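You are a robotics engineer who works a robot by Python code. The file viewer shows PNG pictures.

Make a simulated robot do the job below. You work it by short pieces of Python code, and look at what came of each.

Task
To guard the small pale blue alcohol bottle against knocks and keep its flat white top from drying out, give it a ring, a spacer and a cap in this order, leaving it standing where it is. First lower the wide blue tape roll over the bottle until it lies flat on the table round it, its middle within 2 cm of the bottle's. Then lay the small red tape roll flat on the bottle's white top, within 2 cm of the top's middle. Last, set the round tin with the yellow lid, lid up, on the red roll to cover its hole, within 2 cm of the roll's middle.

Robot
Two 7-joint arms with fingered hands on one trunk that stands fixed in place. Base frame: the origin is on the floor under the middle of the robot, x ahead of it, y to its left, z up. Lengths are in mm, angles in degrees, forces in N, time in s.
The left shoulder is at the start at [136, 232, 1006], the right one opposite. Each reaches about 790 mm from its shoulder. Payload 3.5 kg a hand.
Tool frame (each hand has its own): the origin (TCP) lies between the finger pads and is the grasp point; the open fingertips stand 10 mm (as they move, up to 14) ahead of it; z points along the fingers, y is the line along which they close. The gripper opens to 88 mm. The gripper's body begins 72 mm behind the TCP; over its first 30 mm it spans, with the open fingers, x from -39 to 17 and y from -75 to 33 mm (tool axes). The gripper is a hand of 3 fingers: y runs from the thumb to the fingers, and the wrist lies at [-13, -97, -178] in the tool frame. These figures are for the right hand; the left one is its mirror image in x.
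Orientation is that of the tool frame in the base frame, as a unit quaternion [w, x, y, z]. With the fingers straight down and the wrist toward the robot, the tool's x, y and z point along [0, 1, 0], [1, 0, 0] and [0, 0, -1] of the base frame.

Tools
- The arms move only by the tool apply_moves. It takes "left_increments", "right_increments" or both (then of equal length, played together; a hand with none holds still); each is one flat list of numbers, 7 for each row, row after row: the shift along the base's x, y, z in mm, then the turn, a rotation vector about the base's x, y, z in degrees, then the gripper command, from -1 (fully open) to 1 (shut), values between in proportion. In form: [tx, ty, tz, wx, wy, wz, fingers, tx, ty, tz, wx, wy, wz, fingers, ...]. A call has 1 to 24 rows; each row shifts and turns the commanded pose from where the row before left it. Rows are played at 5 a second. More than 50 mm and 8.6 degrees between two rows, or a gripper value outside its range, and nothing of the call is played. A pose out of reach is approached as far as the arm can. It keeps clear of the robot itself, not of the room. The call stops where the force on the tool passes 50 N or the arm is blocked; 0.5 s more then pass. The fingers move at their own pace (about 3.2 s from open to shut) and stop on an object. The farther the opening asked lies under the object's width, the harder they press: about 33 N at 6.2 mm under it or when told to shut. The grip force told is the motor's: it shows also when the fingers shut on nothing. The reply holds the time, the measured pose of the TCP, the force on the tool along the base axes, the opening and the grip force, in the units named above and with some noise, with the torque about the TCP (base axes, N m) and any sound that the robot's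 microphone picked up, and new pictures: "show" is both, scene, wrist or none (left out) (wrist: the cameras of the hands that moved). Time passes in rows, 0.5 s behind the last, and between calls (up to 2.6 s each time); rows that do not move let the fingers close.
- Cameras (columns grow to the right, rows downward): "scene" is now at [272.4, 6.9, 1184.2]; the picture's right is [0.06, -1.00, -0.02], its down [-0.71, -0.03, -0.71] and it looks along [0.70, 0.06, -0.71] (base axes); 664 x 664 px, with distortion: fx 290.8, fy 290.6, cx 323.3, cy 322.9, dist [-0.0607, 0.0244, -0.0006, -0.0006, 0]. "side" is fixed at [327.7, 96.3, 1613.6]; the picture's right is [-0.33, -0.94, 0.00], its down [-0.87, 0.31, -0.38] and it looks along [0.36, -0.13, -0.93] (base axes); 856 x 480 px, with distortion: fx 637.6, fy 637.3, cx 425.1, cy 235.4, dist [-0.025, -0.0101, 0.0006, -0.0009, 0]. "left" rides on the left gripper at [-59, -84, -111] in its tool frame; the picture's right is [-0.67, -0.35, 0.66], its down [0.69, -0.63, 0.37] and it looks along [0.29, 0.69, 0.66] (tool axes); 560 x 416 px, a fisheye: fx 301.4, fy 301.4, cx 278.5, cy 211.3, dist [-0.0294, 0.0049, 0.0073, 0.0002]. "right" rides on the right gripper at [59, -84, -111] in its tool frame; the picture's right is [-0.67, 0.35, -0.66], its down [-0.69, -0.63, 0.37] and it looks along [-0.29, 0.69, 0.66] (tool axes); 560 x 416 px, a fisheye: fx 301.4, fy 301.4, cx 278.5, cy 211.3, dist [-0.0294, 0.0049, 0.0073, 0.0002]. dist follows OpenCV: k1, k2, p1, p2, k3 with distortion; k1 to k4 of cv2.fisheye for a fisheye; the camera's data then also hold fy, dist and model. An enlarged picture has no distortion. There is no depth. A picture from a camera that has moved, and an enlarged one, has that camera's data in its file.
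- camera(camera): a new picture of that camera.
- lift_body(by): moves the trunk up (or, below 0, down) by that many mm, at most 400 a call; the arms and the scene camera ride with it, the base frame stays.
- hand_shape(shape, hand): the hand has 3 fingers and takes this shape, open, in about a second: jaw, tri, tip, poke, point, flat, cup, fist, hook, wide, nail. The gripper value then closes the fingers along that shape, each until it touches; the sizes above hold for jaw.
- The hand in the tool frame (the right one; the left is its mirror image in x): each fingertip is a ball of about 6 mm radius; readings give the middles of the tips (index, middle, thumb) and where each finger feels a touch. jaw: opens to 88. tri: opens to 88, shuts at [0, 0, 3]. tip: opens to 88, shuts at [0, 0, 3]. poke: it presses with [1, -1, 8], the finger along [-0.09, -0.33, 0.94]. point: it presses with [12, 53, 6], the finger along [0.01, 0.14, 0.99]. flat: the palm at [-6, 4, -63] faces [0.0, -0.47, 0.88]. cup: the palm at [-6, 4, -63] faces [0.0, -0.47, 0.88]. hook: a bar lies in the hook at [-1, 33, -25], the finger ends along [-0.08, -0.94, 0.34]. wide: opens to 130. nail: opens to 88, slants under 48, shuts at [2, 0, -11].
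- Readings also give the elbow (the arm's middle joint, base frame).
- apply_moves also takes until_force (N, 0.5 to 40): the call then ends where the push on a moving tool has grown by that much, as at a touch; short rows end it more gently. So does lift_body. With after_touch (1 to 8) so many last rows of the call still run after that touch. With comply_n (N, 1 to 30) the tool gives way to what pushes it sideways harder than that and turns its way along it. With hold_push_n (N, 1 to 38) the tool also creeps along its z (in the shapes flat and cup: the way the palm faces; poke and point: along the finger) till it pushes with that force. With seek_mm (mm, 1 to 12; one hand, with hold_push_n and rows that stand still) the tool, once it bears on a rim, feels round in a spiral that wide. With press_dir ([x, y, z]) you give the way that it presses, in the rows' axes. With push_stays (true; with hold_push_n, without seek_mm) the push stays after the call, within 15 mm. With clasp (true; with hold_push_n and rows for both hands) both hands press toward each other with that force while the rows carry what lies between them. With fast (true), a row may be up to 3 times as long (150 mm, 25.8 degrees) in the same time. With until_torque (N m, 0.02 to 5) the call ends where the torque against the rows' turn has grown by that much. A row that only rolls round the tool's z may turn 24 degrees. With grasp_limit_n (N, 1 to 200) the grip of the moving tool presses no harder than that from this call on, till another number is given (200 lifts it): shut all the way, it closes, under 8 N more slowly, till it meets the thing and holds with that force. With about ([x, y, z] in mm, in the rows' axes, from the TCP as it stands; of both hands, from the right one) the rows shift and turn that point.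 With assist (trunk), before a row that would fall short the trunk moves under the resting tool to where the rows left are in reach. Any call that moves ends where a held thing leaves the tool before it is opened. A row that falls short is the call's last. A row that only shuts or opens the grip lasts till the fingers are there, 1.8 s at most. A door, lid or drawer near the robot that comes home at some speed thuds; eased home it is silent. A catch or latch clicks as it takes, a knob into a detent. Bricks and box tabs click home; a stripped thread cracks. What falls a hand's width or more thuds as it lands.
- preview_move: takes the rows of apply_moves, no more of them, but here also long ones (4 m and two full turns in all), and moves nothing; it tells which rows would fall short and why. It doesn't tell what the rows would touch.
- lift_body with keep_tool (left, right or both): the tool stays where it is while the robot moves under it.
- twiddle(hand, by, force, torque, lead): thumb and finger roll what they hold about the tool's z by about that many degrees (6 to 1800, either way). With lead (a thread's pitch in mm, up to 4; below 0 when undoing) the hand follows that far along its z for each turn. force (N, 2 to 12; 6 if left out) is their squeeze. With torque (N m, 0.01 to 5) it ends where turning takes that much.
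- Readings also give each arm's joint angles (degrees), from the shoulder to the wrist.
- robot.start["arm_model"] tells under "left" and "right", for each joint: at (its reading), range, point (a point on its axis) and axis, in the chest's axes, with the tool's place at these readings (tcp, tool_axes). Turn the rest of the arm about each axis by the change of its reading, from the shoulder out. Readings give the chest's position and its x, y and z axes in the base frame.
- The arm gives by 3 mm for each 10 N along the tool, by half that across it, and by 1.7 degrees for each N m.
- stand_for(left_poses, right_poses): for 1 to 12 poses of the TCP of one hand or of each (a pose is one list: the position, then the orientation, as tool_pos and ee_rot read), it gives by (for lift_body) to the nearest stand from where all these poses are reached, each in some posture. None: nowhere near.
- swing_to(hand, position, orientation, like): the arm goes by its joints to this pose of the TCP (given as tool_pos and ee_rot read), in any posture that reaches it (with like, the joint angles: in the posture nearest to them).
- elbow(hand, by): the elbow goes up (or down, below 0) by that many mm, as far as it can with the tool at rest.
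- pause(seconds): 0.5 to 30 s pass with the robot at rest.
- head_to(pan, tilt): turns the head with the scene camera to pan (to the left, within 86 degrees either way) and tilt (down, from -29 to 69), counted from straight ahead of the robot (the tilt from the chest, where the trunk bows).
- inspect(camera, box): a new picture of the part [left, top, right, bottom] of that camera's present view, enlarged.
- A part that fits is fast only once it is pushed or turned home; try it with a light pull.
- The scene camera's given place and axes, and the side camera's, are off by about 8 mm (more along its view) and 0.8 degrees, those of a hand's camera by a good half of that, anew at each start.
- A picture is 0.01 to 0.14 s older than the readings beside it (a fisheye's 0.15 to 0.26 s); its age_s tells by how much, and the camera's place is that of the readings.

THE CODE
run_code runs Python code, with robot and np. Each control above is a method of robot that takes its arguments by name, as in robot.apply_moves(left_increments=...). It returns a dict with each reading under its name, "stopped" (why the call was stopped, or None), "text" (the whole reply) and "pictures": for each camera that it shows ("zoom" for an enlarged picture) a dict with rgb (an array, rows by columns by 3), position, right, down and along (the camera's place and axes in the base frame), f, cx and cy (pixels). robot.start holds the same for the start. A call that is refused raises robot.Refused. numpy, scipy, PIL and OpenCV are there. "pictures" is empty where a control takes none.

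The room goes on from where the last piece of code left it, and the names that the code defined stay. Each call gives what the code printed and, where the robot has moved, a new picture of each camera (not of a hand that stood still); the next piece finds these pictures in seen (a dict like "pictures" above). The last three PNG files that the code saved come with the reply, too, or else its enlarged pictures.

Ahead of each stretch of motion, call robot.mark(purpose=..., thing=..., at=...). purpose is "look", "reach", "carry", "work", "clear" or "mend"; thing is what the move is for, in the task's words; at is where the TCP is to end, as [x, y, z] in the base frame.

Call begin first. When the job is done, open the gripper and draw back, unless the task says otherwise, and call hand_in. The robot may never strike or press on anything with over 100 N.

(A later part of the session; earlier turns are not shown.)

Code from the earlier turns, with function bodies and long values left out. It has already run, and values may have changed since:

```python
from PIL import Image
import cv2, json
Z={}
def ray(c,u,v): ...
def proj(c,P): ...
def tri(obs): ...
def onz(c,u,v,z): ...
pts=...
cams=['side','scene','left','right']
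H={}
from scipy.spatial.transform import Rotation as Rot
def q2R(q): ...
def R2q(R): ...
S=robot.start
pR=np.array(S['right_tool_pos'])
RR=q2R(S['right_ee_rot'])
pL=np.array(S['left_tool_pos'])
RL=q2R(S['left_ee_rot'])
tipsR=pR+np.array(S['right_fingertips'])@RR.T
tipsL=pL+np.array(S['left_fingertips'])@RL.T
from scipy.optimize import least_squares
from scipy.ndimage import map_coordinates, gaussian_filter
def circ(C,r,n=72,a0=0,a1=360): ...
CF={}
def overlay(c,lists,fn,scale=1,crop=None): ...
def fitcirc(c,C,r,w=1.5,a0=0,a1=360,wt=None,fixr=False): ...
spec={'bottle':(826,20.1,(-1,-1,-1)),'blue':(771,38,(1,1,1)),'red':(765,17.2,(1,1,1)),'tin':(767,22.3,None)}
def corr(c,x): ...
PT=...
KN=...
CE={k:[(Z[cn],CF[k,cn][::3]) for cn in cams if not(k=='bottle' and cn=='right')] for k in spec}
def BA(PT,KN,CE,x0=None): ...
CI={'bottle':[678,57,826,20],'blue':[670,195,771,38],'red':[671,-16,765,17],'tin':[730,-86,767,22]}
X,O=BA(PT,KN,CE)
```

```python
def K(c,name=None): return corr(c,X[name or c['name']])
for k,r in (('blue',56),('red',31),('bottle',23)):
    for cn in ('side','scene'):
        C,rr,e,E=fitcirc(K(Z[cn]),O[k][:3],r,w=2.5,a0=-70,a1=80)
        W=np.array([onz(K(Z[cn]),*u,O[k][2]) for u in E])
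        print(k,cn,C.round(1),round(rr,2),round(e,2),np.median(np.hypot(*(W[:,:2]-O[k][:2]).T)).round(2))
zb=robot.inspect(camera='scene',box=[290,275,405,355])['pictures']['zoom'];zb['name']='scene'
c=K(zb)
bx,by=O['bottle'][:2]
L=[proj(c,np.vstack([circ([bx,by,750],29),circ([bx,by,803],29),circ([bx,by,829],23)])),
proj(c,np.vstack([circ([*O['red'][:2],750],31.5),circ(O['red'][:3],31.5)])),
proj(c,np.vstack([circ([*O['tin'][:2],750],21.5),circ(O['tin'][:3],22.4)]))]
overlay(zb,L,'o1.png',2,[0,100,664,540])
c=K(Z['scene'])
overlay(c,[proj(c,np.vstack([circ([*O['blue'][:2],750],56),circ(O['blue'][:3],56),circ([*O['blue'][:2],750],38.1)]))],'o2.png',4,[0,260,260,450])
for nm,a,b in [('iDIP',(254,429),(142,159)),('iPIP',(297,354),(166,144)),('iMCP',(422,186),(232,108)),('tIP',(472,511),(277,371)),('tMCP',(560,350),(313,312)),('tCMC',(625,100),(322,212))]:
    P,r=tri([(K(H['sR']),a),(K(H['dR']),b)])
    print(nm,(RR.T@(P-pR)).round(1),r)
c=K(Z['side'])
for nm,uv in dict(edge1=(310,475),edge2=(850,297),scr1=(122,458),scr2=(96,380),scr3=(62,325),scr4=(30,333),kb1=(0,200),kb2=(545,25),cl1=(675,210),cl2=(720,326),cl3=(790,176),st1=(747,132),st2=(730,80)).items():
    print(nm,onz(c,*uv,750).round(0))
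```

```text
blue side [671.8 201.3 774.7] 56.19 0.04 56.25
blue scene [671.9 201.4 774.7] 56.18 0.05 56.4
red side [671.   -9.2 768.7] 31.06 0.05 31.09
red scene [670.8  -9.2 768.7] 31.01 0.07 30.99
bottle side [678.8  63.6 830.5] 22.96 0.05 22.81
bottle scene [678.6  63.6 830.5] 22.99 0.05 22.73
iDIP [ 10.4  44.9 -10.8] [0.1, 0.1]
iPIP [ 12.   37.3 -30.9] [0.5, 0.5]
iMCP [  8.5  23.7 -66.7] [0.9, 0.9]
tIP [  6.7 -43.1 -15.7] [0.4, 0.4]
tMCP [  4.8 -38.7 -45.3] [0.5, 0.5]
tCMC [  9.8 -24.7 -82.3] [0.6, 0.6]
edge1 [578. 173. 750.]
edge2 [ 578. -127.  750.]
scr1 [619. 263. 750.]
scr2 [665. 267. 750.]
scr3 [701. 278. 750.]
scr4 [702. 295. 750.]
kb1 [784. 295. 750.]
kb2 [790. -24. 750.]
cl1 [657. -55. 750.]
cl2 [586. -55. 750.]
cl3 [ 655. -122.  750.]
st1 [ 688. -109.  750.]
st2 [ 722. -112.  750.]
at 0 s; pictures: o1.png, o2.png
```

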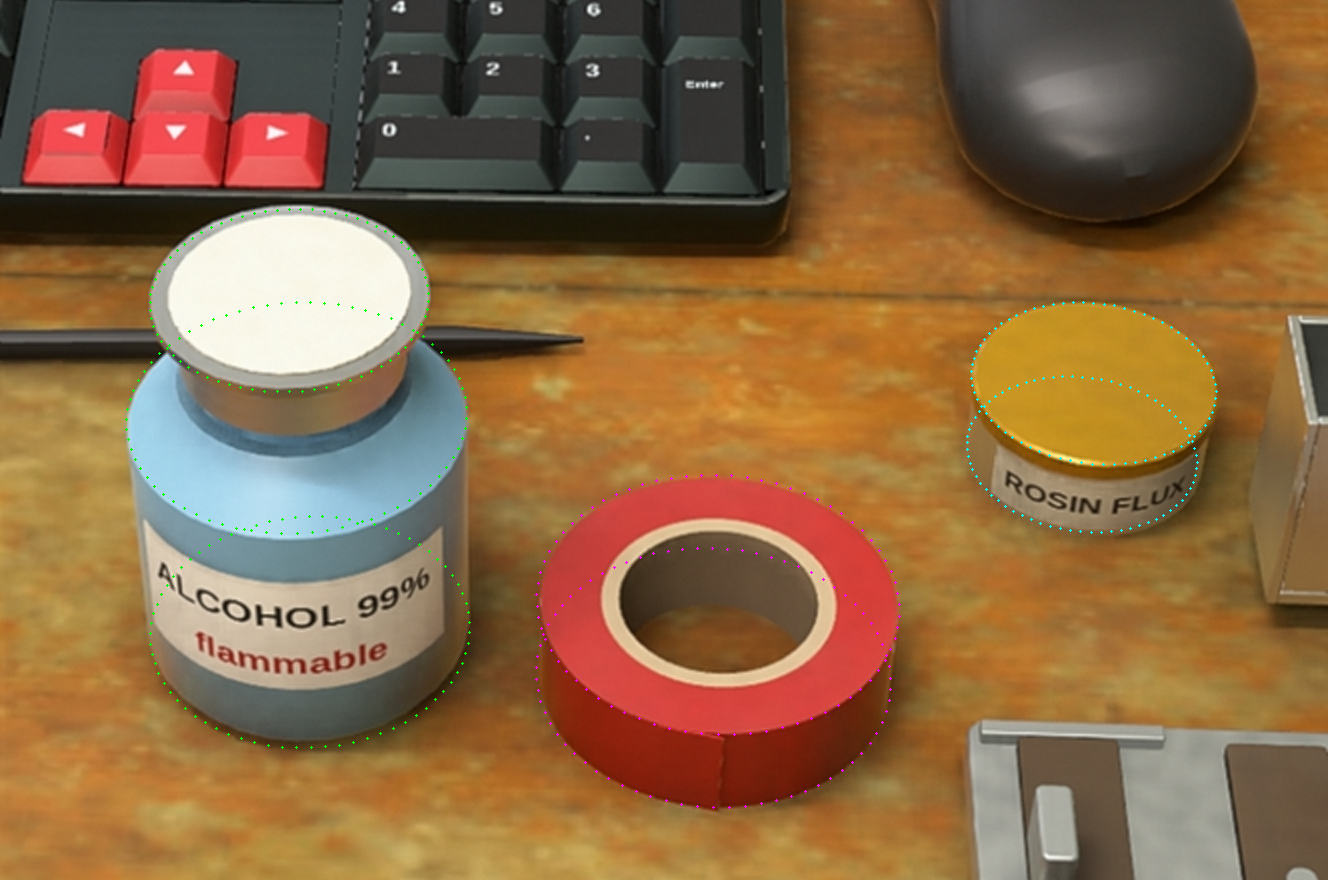

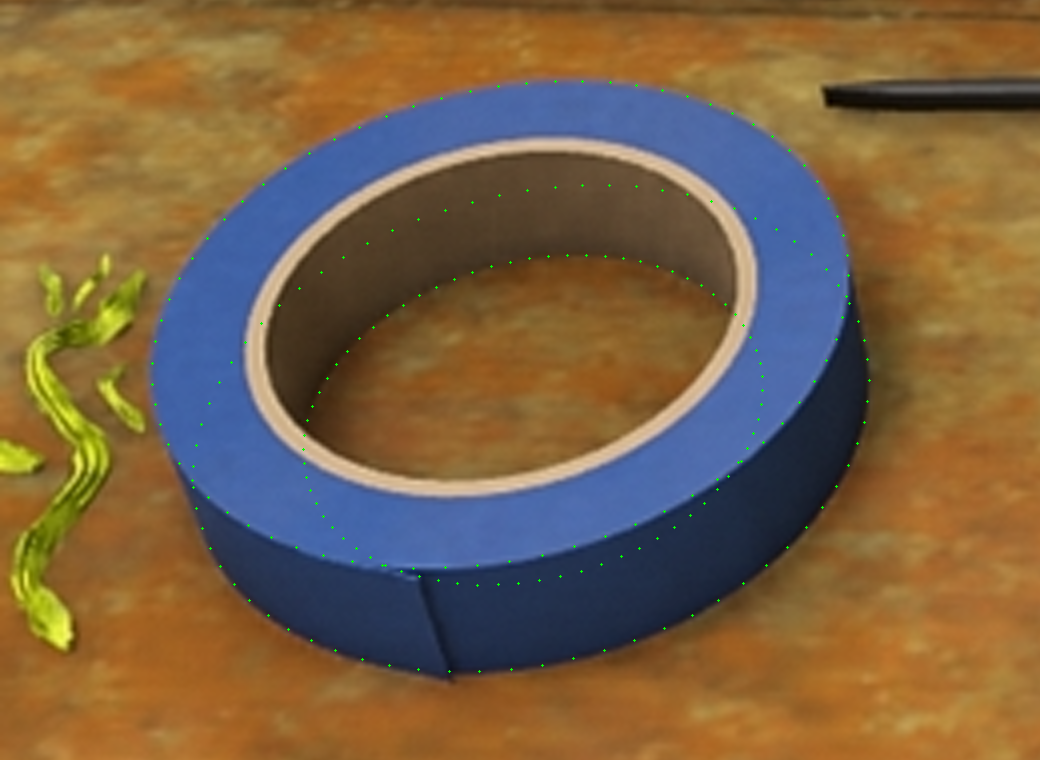

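```python
def ontoolx(c,uv,p,R,x):
    o,d=ray(c,*uv); o=R.T@(o-p); d=R.T@d
    return o+d*(x-o[0])/d[0]
for x in (-4,-6,-8): print('mPIP',ontoolx(K(H['dR']),(192,81),pR,RR,x).round(1),'mDIP',ontoolx(K(H['dR']),(168,118),pR,RR,x).round(1))
def Rtool(yaw,tilt=0,roll=0):
    # yaw: heading of tool y; tilt>0 lowers the wrist side (fingers point ahead)
    R0=np.array([[0,1,0],[1,0,0],[0,0,-1.]]).T
    return Rot.from_euler('z',yaw,degrees=True).as_matrix()@Rot.from_euler('x',roll,degrees=True).as_matrix()@Rot.from_euler('y',-tilt,degrees=True).as_matrix()@R0
def onerow(p0,R0,p1,R1,g): return list(np.array(p1)-p0)+list(np.degrees(Rot.from_matrix(R1@R0.T).as_rotvec()))+[g]
for yaw in (-30,-50,-65,-80):
    R1=Rtool(yaw,15); u=np.array([np.cos(np.radians(yaw)),np.sin(np.radians(yaw)),0])
    g=np.r_[O['blue'][:2],768]-47*u; b=np.r_[O['bottle'][:2],768]-53.5*u; up=np.array([0,0,100])
    rows=onerow(pL,RL,g+up,R1,0)+onerow(g+up,R1,g,R1,0)+onerow(g,R1,b+up,R1,0)+onerow(b+up,R1,b,R1,0)
    print(yaw,robot.preview_move(left_increments=[float(v) for v in rows])['text'])
robot.inspect(camera='scene',box=[185,300,255,365])
robot.inspect(camera='scene',box=[360,285,440,345])
robot.inspect(camera='side',box=[390,130,560,280])
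```

```text
mPIP [ -4.   53.5 -36.1] mDIP [ -4.   55.8 -12.7]
mPIP [ -6.   55.3 -32.8] mDIP [-6.  57.7 -9.2]
mPIP [ -8.   57.2 -29.6] mDIP [-8.  59.6 -5.8]
-30 every row is in reach
left fingertips at the last pose, as now bent (base frame): [[670.0, 62.0, 780.0], [678.0, 74.0, 779.0], [590.0, 115.0, 755.0]]
-50 every row is in reach
left fingertips at the last pose, as now bent (base frame): [[670.0, 65.0, 780.0], [682.0, 73.0, 779.0], [612.0, 142.0, 755.0]]
-65 every row is in reach
left fingertips at the last pose, as now bent (base frame): [[671.0, 67.0, 780.0], [684.0, 72.0, 779.0], [635.0, 156.0, 755.0]]
-80 every row is in reach
left fingertips at the last pose, as now bent (base frame): [[672.0, 69.0, 780.0], [686.0, 70.0, 779.0], [660.0, 164.0, 755.0]]
at 0 s; pictures: scene, side, 017_zoom.png, 018_zoom.png, 019_zoom.png
```

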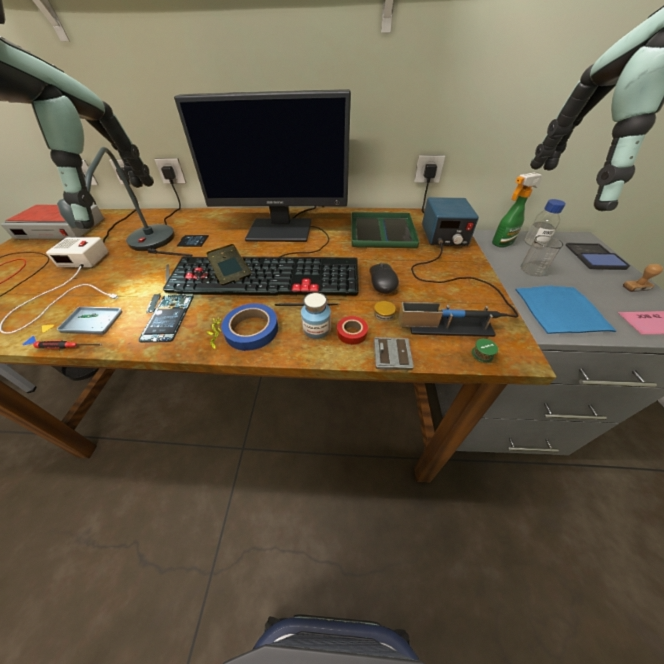

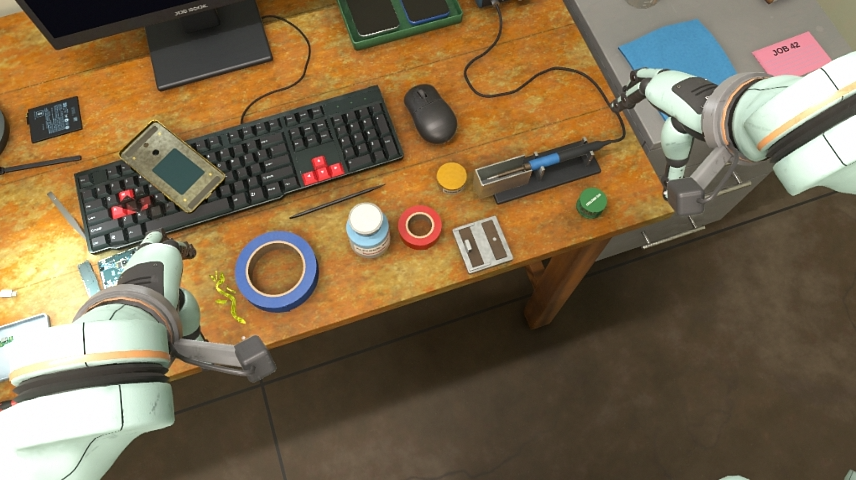

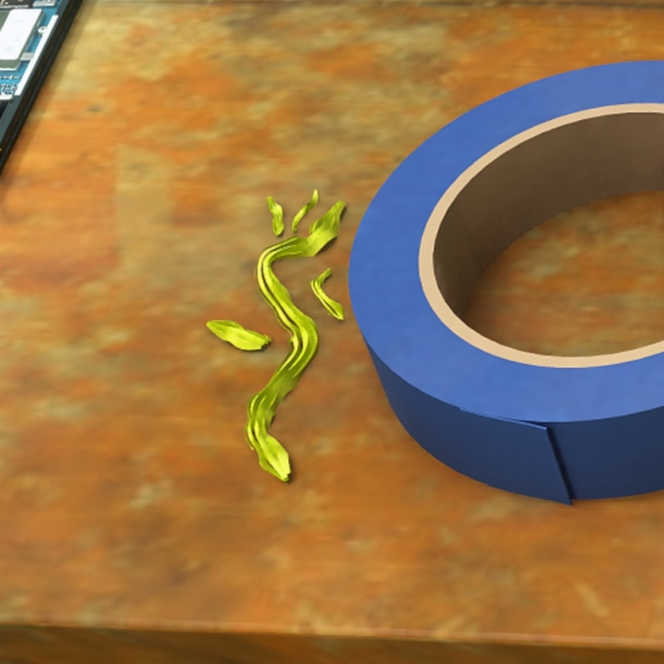

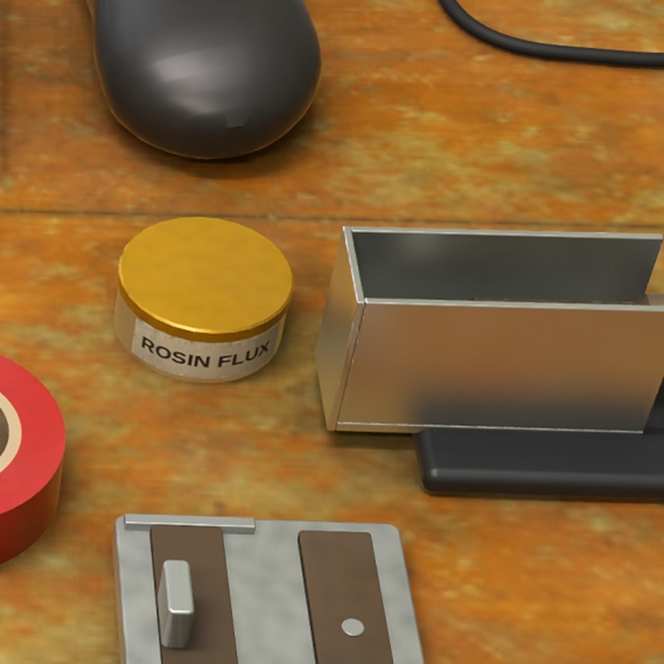

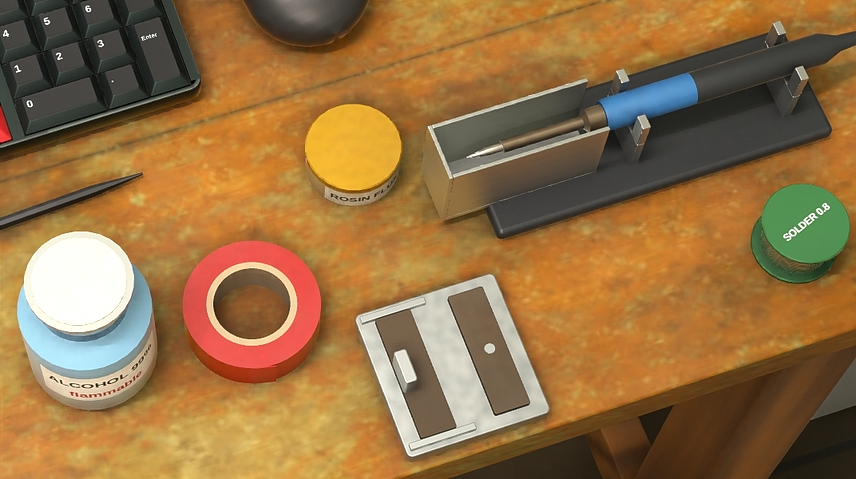

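```python
from scipy.interpolate import PchipInterpolator
from scipy.spatial.transform import Slerp
def gv(w): return float(np.clip(1-2*w/88,-1,1))
cur={'left':[pL.copy(),RL.copy(),-1.0],'right':[pR.copy(),RR.copy(),-1.0]}
def ease(t): return t*t*(3-2*t)
def bez(P,t):
    P=[np.array(p,float) for p in P]
    while len(P)>1: P=[(1-t)*a+t*b for a,b in zip(P[:-1],P[1:])]
    return P[0]
def path(h,ctrl,R1=None,g=None,n=12,start=None,rot=(0,1)):
    p0,R0,g0=start or cur[h]
    R1=R0 if R1 is None else R1; g=g0 if g is None else g
    sl=Slerp([0,1],Rot.from_matrix([R0,R1])); out=[]
    for i in range(1,n+1):
        t=i/n
        out.append([bez([p0]+list(ctrl),ease(t)),sl(ease(np.clip((t-rot[0])/(rot[1]-rot[0]),0,1))).as_matrix(),g])
    return out
def rows(h,poses):
    p,R,_=cur[h]; r=[]
    for p1,R1,g in poses:
        r+=onerow(p,R,p1,R1,g); p,R=np.array(p1),R1
    return [float(v) for v in r]
def show(r,hs=('left','right')):
    print('t',r['time'],'stopped',r['stopped'])
    for h in hs:
        print(h,{k[len(h)+1:]:v for k,v in r.items() if k.startswith(h+'_')})
def go(left=None,right=None,**kw):
    global last
    a={}
    if left: a['left_increments']=rows('left',left)
    if right: a['right_increments']=rows('right',right)
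    r=robot.apply_moves(**a,**kw); last=r
    for h,ps in (('left',left),('right',right)):
        if ps:
            cur[h]=[np.array(ps[-1][0],float),ps[-1][1],ps[-1][2]]
            if r['stopped']: cur[h][0]=np.array(r[h+'_tool_pos'],float); cur[h][1]=q2R(r[h+'_ee_rot'])
    print(r['text'])
    return r
def hd(yaw): return np.array([np.cos(np.radians(yaw)),np.sin(np.radians(yaw)),0])
for yaw,roll in ((-50,0),(-60,0),(-60,12),(-60,-12)):
    R1=Rtool(yaw,-12,roll); u=hd(yaw)
    g=np.r_[O['blue'][:2],769]+47*u; b=np.r_[O['bottle'][:2],769]+53.5*u; up=np.array([0,0,100])
    rr=onerow(pL,RL,g+up,R1,0)+onerow(g+up,R1,g,R1,0)+onerow(g,R1,b+up,R1,0)+onerow(b+up,R1,b,R1,0)
    print(yaw,roll,R1[:,2].round(2),(g+R1@[13,-97,-178]).round(0),robot.preview_move(left_increments=[float(v) for v in rr])['text'])
R1=Rtool(10)
ps=[[np.array([671,-9,830.]),R1,0],[np.array([671,-9,763.]),R1,0],[np.array([660,-150,880.]),R1,0],[np.array([679,64,845.]),R1,0],[np.array([731,-79,763.]),Rtool(0),0],[np.array([679,64,865.]),Rtool(0),0]]
print(robot.preview_move(right_increments=rows('right',ps))['text'])
print(tri([(K(S['pictures']['scene']),(385,290)),(K(S['pictures']['side']),(443,142))]))
print(ray(K(S['pictures']['scene']),75,212), onz(K(S['pictures']['scene']),150,237,760), onz(K(S['pictures']['scene']),80,212,900))
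```

```text
-50 0 [-0.13  0.16 -0.98] [675. 218. 963.] every row is in reach
left fingertips at the last pose, as now bent (base frame): [[739.0, -17.0, 758.0], [750.0, -8.0, 757.0], [680.0, 61.0, 779.0]]
-60 0 [-0.1   0.18 -0.98] [678. 217. 963.] every row is in reach
left fingertips at the last pose, as now bent (base frame): [[724.0, -26.0, 758.0], [736.0, -20.0, 757.0], [680.0, 60.0, 779.0]]
-60 12 [ 0.07  0.28 -0.96] [642. 197. 962.] every row is in reach
left fingertips at the last pose, as now bent (base frame): [[726.0, -25.0, 757.0], [739.0, -18.0, 759.0], [678.0, 59.0, 779.0]]
-60 -12 [-0.28  0.08 -0.96] [712. 237. 956.] left hand would fall short: row 3, 4 (row 3: the arm is stretched; short by 46.0 mm and 0.0 degrees; the last pose is in reach with the trunk moved by -50.0 mm; with assist the robot looks for a place from which the rows are in reach)
left fingertips at the last pose, as now bent (base frame): [[722.0, -27.0, 759.0], [734.0, -21.0, 755.0], [682.0, 61.0, 779.0]]
every row is in reach
right fingertips at the last pose, as now bent (base frame): [[727.0, 68.0, 865.0], [728.0, 54.0, 864.0], [628.0, 63.0, 866.0]]
(array([786.35132381, -84.48605264, 772.37459176]), [0.9, 0.9])
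(array([ 262.66649919,   10.39525586, 1188.74869825]), array([ 0.66413372,  0.68847831, -0.29141726])) [1048.21943606  621.40350713  760.        ] [920.45419178 678.58460333 900.        ]
at 0 s; pictures: scene, side
```

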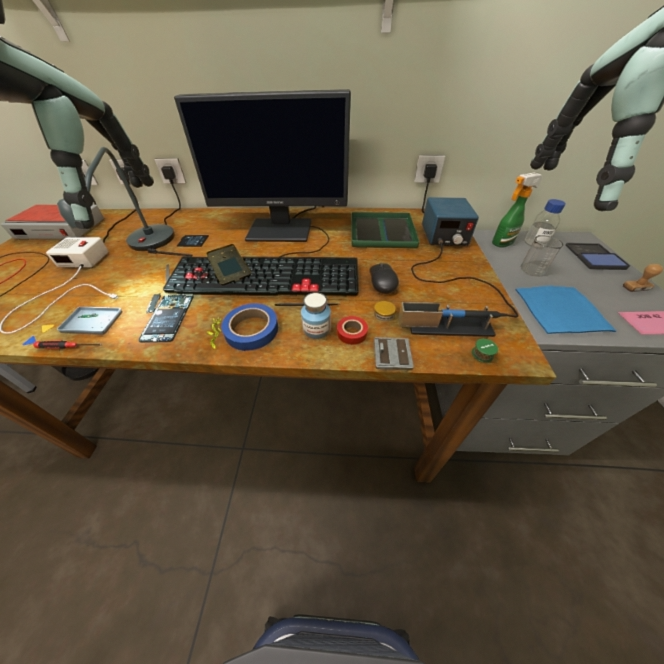

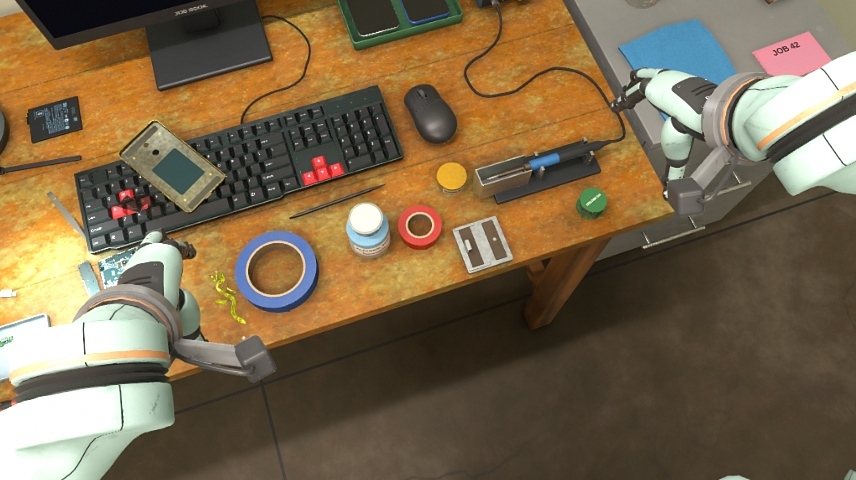

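```python
robot.mark(purpose='reach',thing='small red tape roll',at=[671,-9,763])
Rr=Rtool(10)
r=go(right=path('right',[[660,-25,960],[671,-9,815]],Rr,gv(82),n=14))
Z2={}
Z2['right']=robot.camera(camera='right')['pictures']['right'];Z2['right']['name']='right'
c=K(Z2['right'])
overlay(c,[proj(c,np.vstack([circ(O[k][:3],O[k][3]) for k in ('red','bottle','tin','blue')])),proj(c,circ(O['red'][:3],31))],'o1.png',2)
```

```text
time: 4.0
left_tool_pos: [534.0, 236.9, 1085.5]
left_ee_rot: [-0.001, 0.707, 0.707, -0.002]
left_wrist_force: [0.3, 0.4, 0.1]
left_moment: [0.0, 0.01, 0.04]
left_width: 87.4
left_grip_force: 0.1
left_shape: jaw
left_fingertips: [[-5.3, 48.7, 2.1], [8.7, 50.4, 2.3], [0.2, -50.4, 1.5]]
left_joint angles: [112.7, 80.0, -43.6, 107.6, 132.3, -127.8, 98.9]
left_elbow: [317.1, 454.8, 1103.2]
right_tool_pos: [671.2, -9.6, 818.0]
right_ee_rot: [-0.001, 0.645, 0.764, -0.002]
right_wrist_force: [0.1, 0.0, 0.2]
right_moment: [0.0, 0.02, 0.0]
right_width: 81.4
right_grip_force: 0.0
right_shape: jaw
right_fingertips: [[5.1, 42.9, 4.3], [-9.4, 46.7, 3.6], [-0.1, -47.2, 1.2]]
right_joint angles: [100.1, 37.2, -67.1, 82.9, 79.7, -87.8, 86.1]
right_elbow: [431.2, -289.5, 982.1]
right joints allow a turn about the tool's z of: [80.0, -90.0]
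trunk travel left (down, up): [-92.0, 362.0]
chest position: [75.6, 0.6, 999.7]
chest axes: [[0.9399, -0.0003, -0.3416], [0.0, 1.0, -0.0008], [0.3416, 0.0007, 0.9399]]
head pan, tilt: [3.8, 25.1]
at 4 s; pictures: scene, right, side, o1.png
```

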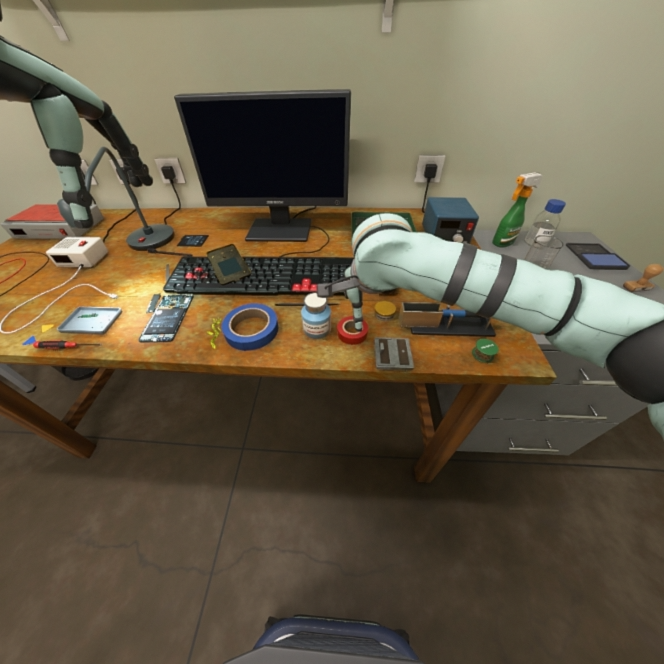

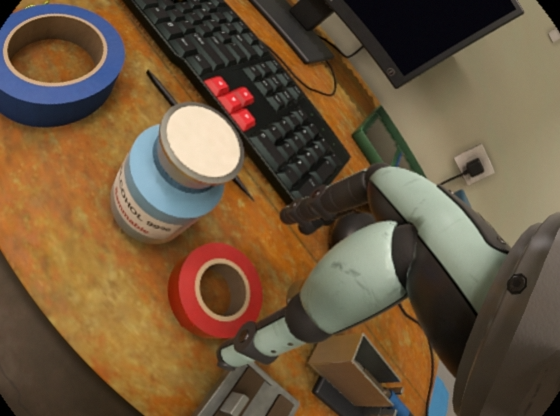

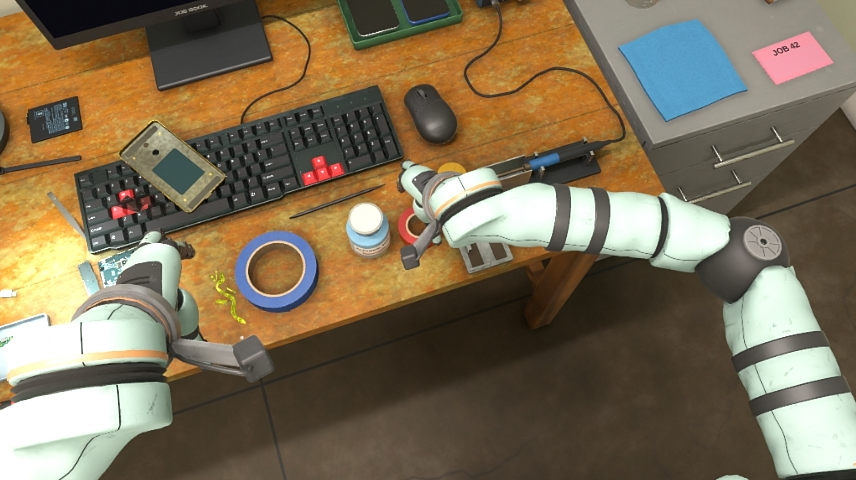

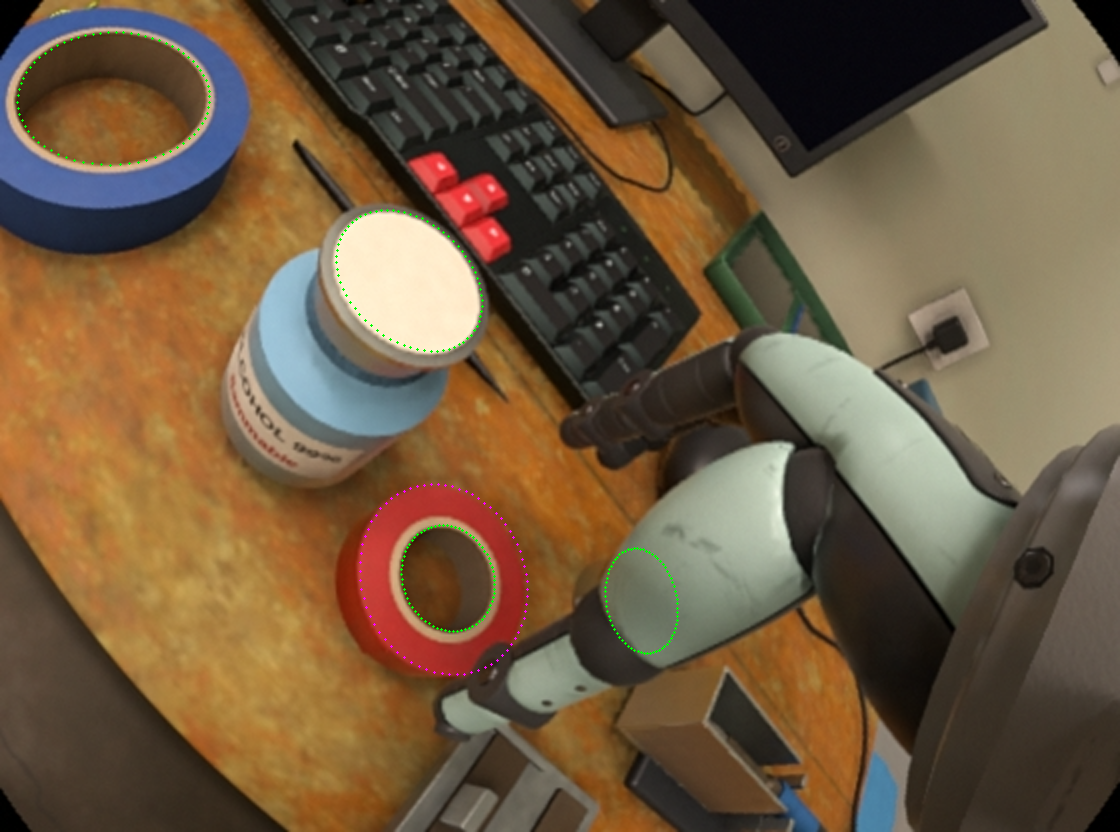

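```python
rc=robot.camera(camera='right'); print(rc.keys(), rc['text'])
print(Z2['right']['position'], rc['pictures']['right']['position'])
camT={h:(q2R(S[h+'_ee_rot']).T@(S['pictures'][h]['position']-np.array(S[h+'_tool_pos']))) for h in ('left','right')}
camR={h:q2R(S[h+'_ee_rot']).T@np.stack([S['pictures'][h][k] for k in ('right','down','along')],1) for h in ('left','right')}
def toolfrom(c,h):
    R=np.stack([c[k] for k in ('right','down','along')],1)@camR[h].T
    return c['position']-R@camT[h],R
print(camT, toolfrom(Z2['right'],'right'))
def pin(c,E):
    d={k:c[k] for k in ('position','right','down','along','name')}; d.update(f=300.,cx=0.,cy=0.)
    return d,proj(d,np.array([sum(ray(c,*u)) for u in E]))
for k in ('bottle','red','blue'):
    C,rr,e,E=fitcirc(K(Z2['right']),O[k][:3],O[k][3],wt=spec[k][2])
    print(k,C.round(1),rr,e,len(E))
    CE[k].append(pin(Z2['right'],E[::3]))
X,O=BA(PT,KN,CE)
```

```text
dict_keys(['stopped', 'text', 'taken', 'pictures']) taken
[577.1  33.4 928. ] [577.1  33.4 928. ]
{'left': array([ -58.1       ,  -86.01309353, -110.55712434]), 'right': array([  57.73739322,  -83.8370051 , -110.9       ])} (array([669.48023115,  -8.88667365, 816.9119771 ]), array([[-1.71873135e-01,  9.85117249e-01, -1.19527000e-03],
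       [ 9.85236815e-01,  1.71846313e-01,  1.72454000e-03],
       [ 1.79103359e-03, -9.81467364e-04, -1.00002101e+00]]))
bottle [677.9  63.5 830.5] 19.95091020897544 0.049986476947255554 72
red [669.9  -8.9 768.7] 17.122269135568345 0.004893562495222881 72
blue [670.6 201.6 774.7] 38.123275778636526 0.09815034305040982 72
side [ 0.51  1.41  6.36 -0.19 -0.5  -0.59]
scene [ -3.72   3.13 -10.21  -0.23  -0.47   0.07]
left [-1.79 -3.38  5.01 -0.13 -0.02  0.01]
right [ 0.23 -5.66 -1.84 -0.18 -0.53  0.09]
sp1 [748.6 165.7 753.1]
sp2 [754.7  17.1 753.9]
dot [ 617.8 -103.9  761.1]
aL [797.2 120.2 769.7]
aR [796.5  80.3 770.8]
iDIP [ 587.8 -177.1 1107.7]
iPIP [ 580.2 -175.5 1127.8]
tIP [ 499.5 -180.7 1112.9]
bottle [678.1  63.7 830.6  19.9] [1.  0.5 1.  0.1]
blue [670.3 201.2 775.2  38. ] [1.  0.6 1.2 0.1]
red [669.9  -9.  768.9  17.2] [0.9 0.5 1.1 0.1]
tin [729.8 -78.8 768.1  22.4] [1.  0.6 1.2 0.1]
rms 0.2914364046201452 2.3586380579012443
at 4 s; pictures: none, as the robot has not moved
```

```python
robot.mark(purpose='reach',thing='small red tape roll',at=[670,-8,763])
ps=path('right',[[670.8,-8,762]],n=6)
ps+=[[ps[-1][0],Rr,1.0]]
r=go(right=ps,grasp_limit_n=12)
```

```text
time: 7.1
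left_tool_pos: [534.1, 237.0, 1085.4]
left_ee_rot: [-0.001, 0.707, 0.707, -0.002]
left_wrist_force: [-0.6, -0.7, 0.2]
left_moment: [0.0, 0.02, 0.02]
left_width: 87.4
left_grip_force: 0.0
left_shape: jaw
left_fingertips: [[-5.3, 48.7, 2.1], [8.7, 50.4, 2.3], [0.2, -50.4, 1.5]]
left_joint angles: [112.7, 80.0, -43.6, 107.6, 132.3, -127.9, 98.9]
left_elbow: [317.1, 454.8, 1103.2]
right_tool_pos: [668.9, -8.2, 763.6]
right_ee_rot: [-0.001, 0.645, 0.764, -0.002]
right_wrist_force: [0.3, 0.0, -0.9]
right_moment: [-0.03, -0.04, -0.02]
right_width: 58.4
right_grip_force: 11.9
right_shape: jaw
right_fingertips: [[4.5, 37.9, 4.4], [-8.8, 37.1, 3.0], [-0.3, -30.1, 2.0]]
right_touch: [[4.9, 33.9, 0.4], [-8.1, 33.2, 2.8], [0.1, -26.1, 1.9]]
right_joint angles: [95.1, 35.1, -68.8, 81.6, 72.6, -82.9, 85.8]
right_elbow: [429.9, -285.8, 952.3]
right joints allow a turn about the tool's z of: [80.0, -90.0]
trunk travel left (down, up): [-92.0, 362.0]
chest position: [75.8, 0.7, 999.7]
chest axes: [[0.9398, -0.0003, -0.3417], [0.0, 1.0, -0.0009], [0.3417, 0.0008, 0.9398]]
head pan, tilt: [3.8, 25.1]
at 7 s; pictures: scene, right, side
```

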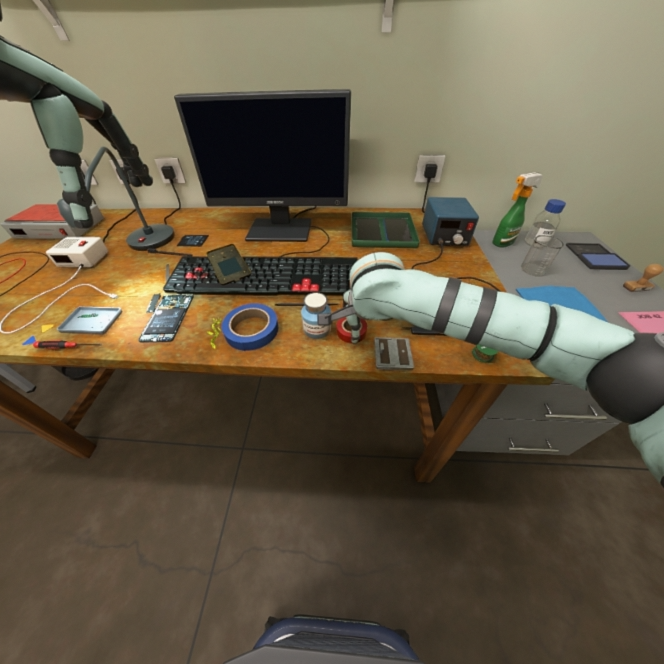

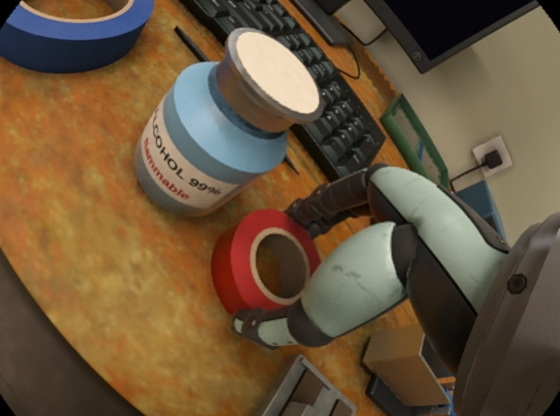

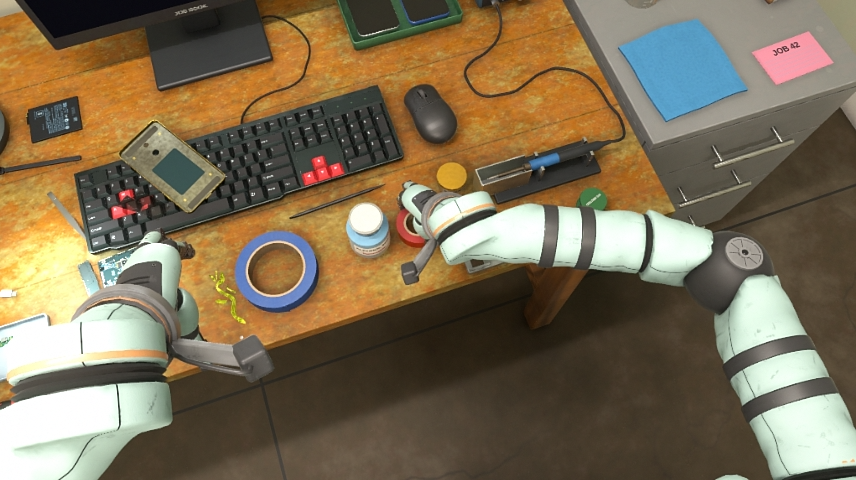

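```python
def cam(n):
    c=robot.camera(camera=n)['pictures'][n]; c['name']=n; return c
def zoom(n,box):
    c=robot.inspect(camera=n,box=[int(v) for v in box])['pictures']['zoom']; c['name']=n; return c
cRed0=cam('right'); redGraspCmd=cur['right'][0].copy()
for k,off,a0,a1 in (('bottle',0,0,360),('red',2.5,-20,240)):
    C,rr,e,E=fitcirc(K(cRed0),O[k][:3]+[off,0,0],O[k][3],w=2,wt=spec[k][2],a0=a0,a1=a1)
    print(k,C.round(1),rr,e,len(E))
print(toolfrom(cRed0,'right')[0])
Rl=Rtool(-60,-11,16); u=hd(-60)
gB=np.r_[O['blue'][:2],770]+46*u
robot.mark(purpose='carry',thing='small red tape roll',at=[660,-140,865])
pr=path('right',[[671,-10,850],[668,-40,868],[660,-140,864]],n=9)
go(right=pr)
robot.mark(purpose='reach',thing='wide blue tape roll',at=[float(v) for v in gB.round()])
pl=path('left',[gB+[-10,10,190],gB+[0,0,35]],Rl,gv(32),n=14)
r=go(left=pl)
```

```text
bottle [675.6  62.6 830.6] 19.501892322877712 0.10948555146024574 72
red [673.6  -7.1 768.9] 16.972993549503265 0.016368928631305124 72
[668.64531878  -7.50509121 763.45320859]
time: 10.1
left_tool_pos: [534.1, 236.4, 1085.6]
left_ee_rot: [-0.001, 0.707, 0.707, -0.001]
left_wrist_force: [0.4, 0.2, -0.1]
left_moment: [-0.02, 0.0, 0.01]
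left_width: 87.4
left_grip_force: 0.1
left_shape: jaw
left_fingertips: [[-5.3, 48.7, 2.1], [8.7, 50.4, 2.3], [0.2, -50.4, 1.5]]
left_joint angles: [112.7, 79.9, -43.6, 107.6, 132.3, -127.8, 98.8]
left_elbow: [317.1, 454.8, 1103.2]
right_tool_pos: [659.4, -140.6, 866.3]
right_ee_rot: [-0.001, 0.645, 0.764, -0.002]
right_wrist_force: [0.3, 0.4, 0.0]
right_moment: [0.0, -0.04, 0.0]
right_width: 57.9
right_grip_force: 11.7
right_shape: jaw
right_fingertips: [[4.5, 37.9, 4.4], [-8.8, 37.1, 3.0], [-0.3, -30.1, 2.0]]
right_touch: [[5.3, 33.7, 1.1], [-7.8, 33.9, 3.7], [0.7, -25.9, 2.2]]
right_joint angles: [95.5, 59.0, -59.3, 96.7, 88.8, -88.5, 76.8]
right_elbow: [390.9, -396.9, 1006.0]
right joints allow a turn about the tool's z of: [100.0, -110.0]
trunk travel left (down, up): [-92.0, 362.0]
chest position: [75.6, 0.1, 999.7]
chest axes: [[0.9398, -0.0001, -0.3416], [0.0, 1.0, -0.0003], [0.3416, 0.0003, 0.9398]]
head pan, tilt: [3.8, 25.1]
time: 14.1
left_tool_pos: [691.3, 160.2, 805.6]
left_ee_rot: [-0.127, 0.948, 0.269, 0.11]
left_wrist_force: [-0.6, -0.1, 0.3]
left_moment: [0.02, -0.01, 0.0]
left_width: 32.6
left_grip_force: 0.0
left_shape: jaw
left_fingertips: [[-5.3, 22.0, 3.6], [8.9, 22.2, 2.7], [0.2, -21.9, 2.2]]
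left_joint angles: [79.7, 43.2, -35.0, 79.7, 88.7, -96.1, 6.5]
left_elbow: [398.9, 354.1, 912.3]
right_tool_pos: [659.5, -140.7, 866.6]
right_ee_rot: [-0.001, 0.645, 0.764, -0.002]
right_wrist_force: [-0.7, -0.2, 0.3]
right_moment: [0.02, 0.02, 0.0]
right_width: 57.3
right_grip_force: 12.7
right_shape: jaw
right_fingertips: [[4.5, 37.9, 4.4], [-8.8, 37.1, 3.0], [-0.3, -30.1, 2.0]]
right_touch: [[3.6, 33.5, 2.1], [-8.0, 33.5, 3.3], [-0.4, -26.1, 2.1]]
right_joint angles: [95.5, 59.0, -59.3, 96.8, 88.8, -88.6, 76.9]
right_elbow: [390.8, -396.9, 1008.1]
left joints allow a turn about the tool's z of: [60.0, -160.0]
trunk travel left (down, up): [-92.0, 362.0]
chest position: [77.4, -1.0, 1000.3]
chest axes: [[0.9399, 0.0, -0.3414], [0.0, 1.0, 0.0001], [0.3414, -0.0001, 0.9399]]
head pan, tilt: [3.8, 25.1]
at 14 s; pictures: scene, right, left, side
```

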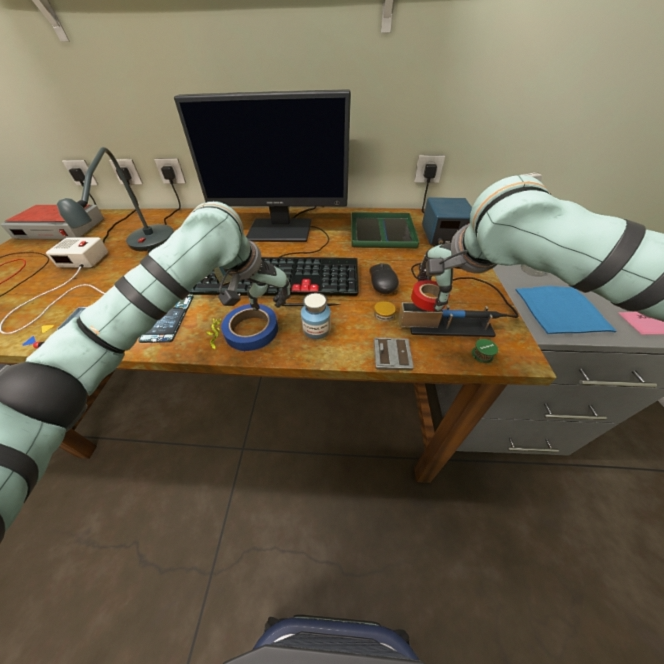

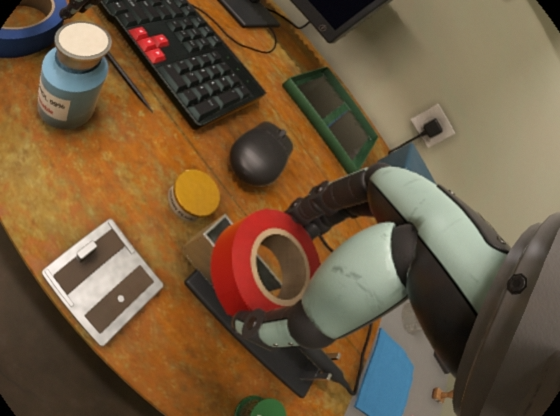

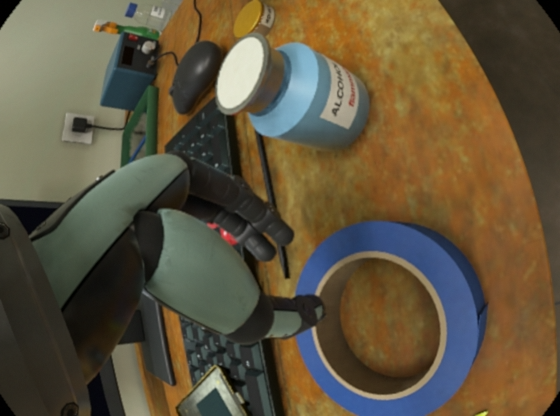

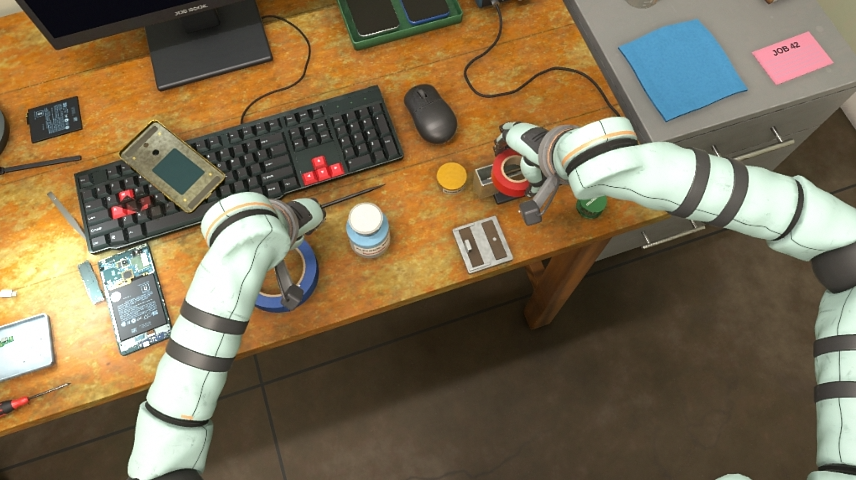

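```python
A1=zoom('scene',[215,240,315,340]); A2=zoom('left',[130,140,350,360]); A3=zoom('side',[250,170,390,270])
cL1=cam('left'); cR1=cam('right')
pH,RH=toolfrom(cL1,'left'); print(pH,cur['left'][0],last['left_tool_pos'])
print(Rot.from_matrix(RH@Rl.T).as_rotvec(degrees=True))
for c,ks in ((cL1,('bottle','blue')),(cR1,('bottle','tin'))):
  for k in ks:
    C,rr,e,E=fitcirc(K(c),O[k][:3],O[k][3],w=2,wt=spec[k][2])
    print(k,C.round(1),rr,e,len(E))
tp=np.array(last['left_tool_pos'])+np.array(last['left_fingertips'])@RH.T
print(proj(K(A1),tp),proj(K(A2),tp))
```

```text
[688.24205281 160.53375289 805.78827358] [693.27223566 161.36604501 805.        ] [691.3, 160.2, 805.6]
[ 0.04406648 -0.14478582  0.08512468]
bottle [676.8  60.9 830.6] 21.73114109416569 0.26403408035859854 48
blue [667.7 199.  775.2] 38.44415073876793 0.049987948406187144 67
bottle [677.8  63.3 830.6] 19.891991245097817 0.09505274887257897 72
tin [729.4 -78.8 768.1] 22.278054808234725 0.1834296353429128 70
[[428.5198903  433.93311479]
 [412.80059977 397.07870003]
 [286.81124509 446.7018711 ]] [[394.35244435 223.68878634]
 [354.82336123 258.36612721]
 [447.48200234 385.44737749]]
at 14 s; pictures: 037_zoom.png, 038_zoom.png, 039_zoom.png
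```

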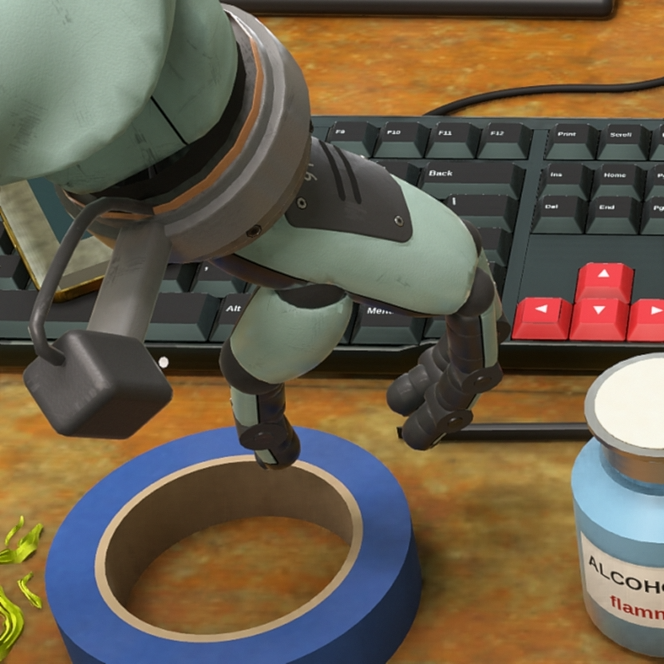

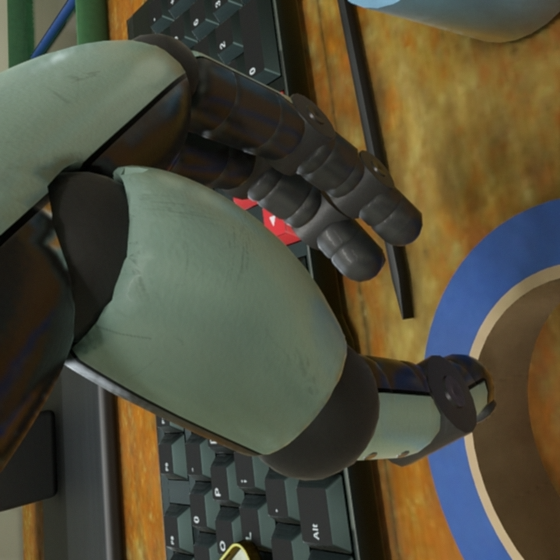

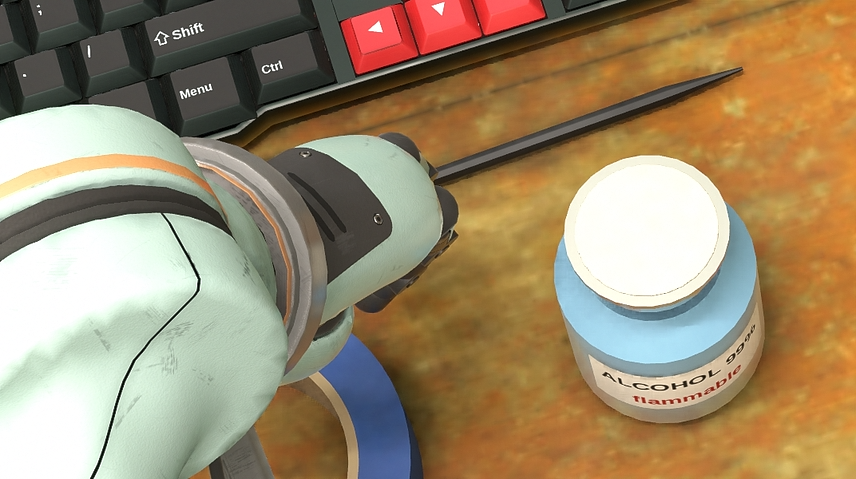

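```python
camT={'left':np.array([-59,-84,-111.]),'right':np.array([59,-84,-111.])}
pH,RH=toolfrom(cL1,'left'); print(pH)
for nm,a,b in [('tMCP',(252,362),(305,405)),('tIP',(266,438),(451,393)),('ttip',(281,448),(462,388)),('itip',(421,432),(396,221)),('mtip',(406,398),(359,257)),('iPIP',(483,379),(314,113)),('iDIP',(455,422),(377,168))]:
    P,r_=tri([(K(A1),a),(K(A2),b)])
    print(nm,P.round(1),(RH.T@(P-pH)).round(1),r_, ontoolx(K(A2),b,pH,RH,0).round(1))
# silhouette tangency radii
def rad(c,uv,P):
    o,d=ray(c,*uv); return np.linalg.norm(np.cross(P-o,d))
P,_=tri([(K(A1),(252,362)),(K(A2),(305,405))])
print([round(rad(K(A2),q,P),1) for q in [(305,479),(379,400),(360,456),(350,349),(270,468)]],[round(rad(K(A1),q,P),1) for q in [(219,360),(230,386),(226,342)]])
c=K(cR1)
bx,by=O['bottle'][:2]
B1=zoom('right',[20,15,140,135])
overlay(B1,[proj(K(B1),np.vstack([circ([bx-.3,by-.3,z],rr) for z,rr in ((754,29),(803,29),(812,19),(828,23))]))],'o1.png',2)
```

```text
[687.96925045 162.75744961 805.98873345]
tMCP [658.8 173.9 857.5] [ -4.6 -34.3 -49.3] [0.7, 0.7] [  0.  -29.9 -43.1]
tIP [661.9 177.5 826.5] [ -8.8 -29.9 -18.5] [0.7, 0.7] [  0.  -21.3  -0.8]
ttip [673.4 178.8 811.8] [ -2.8 -22.1  -2.7] [1.0, 1.0] [  0.  -19.3   4.5]
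itip [693.4 141.2 802.1] [-6.9 21.4 -2.1] [0.4, 0.4] [ 0.  35.1 13.4]
mtip [705.5 147.6 805.2] [ 7.1 22.1 -1.4] [0.5, 0.5] [  0.   11.7 -12.3]
iPIP [688.5 118.2 826.9] [-15.2  33.2 -33.1] [1.3, 1.3] [ 0.  75.2 -2.6]
iDIP [690.1 129.2 809. ] [-13.5  28.2 -12.6] [0.8, 0.8] [-0.  61.5 18.9]
[np.float64(8.6), np.float64(10.5), np.float64(9.9), np.float64(10.0), np.float64(8.1)] [np.float64(9.1), np.float64(8.7), np.float64(9.3)]
at 14 s; pictures: o1.png
```

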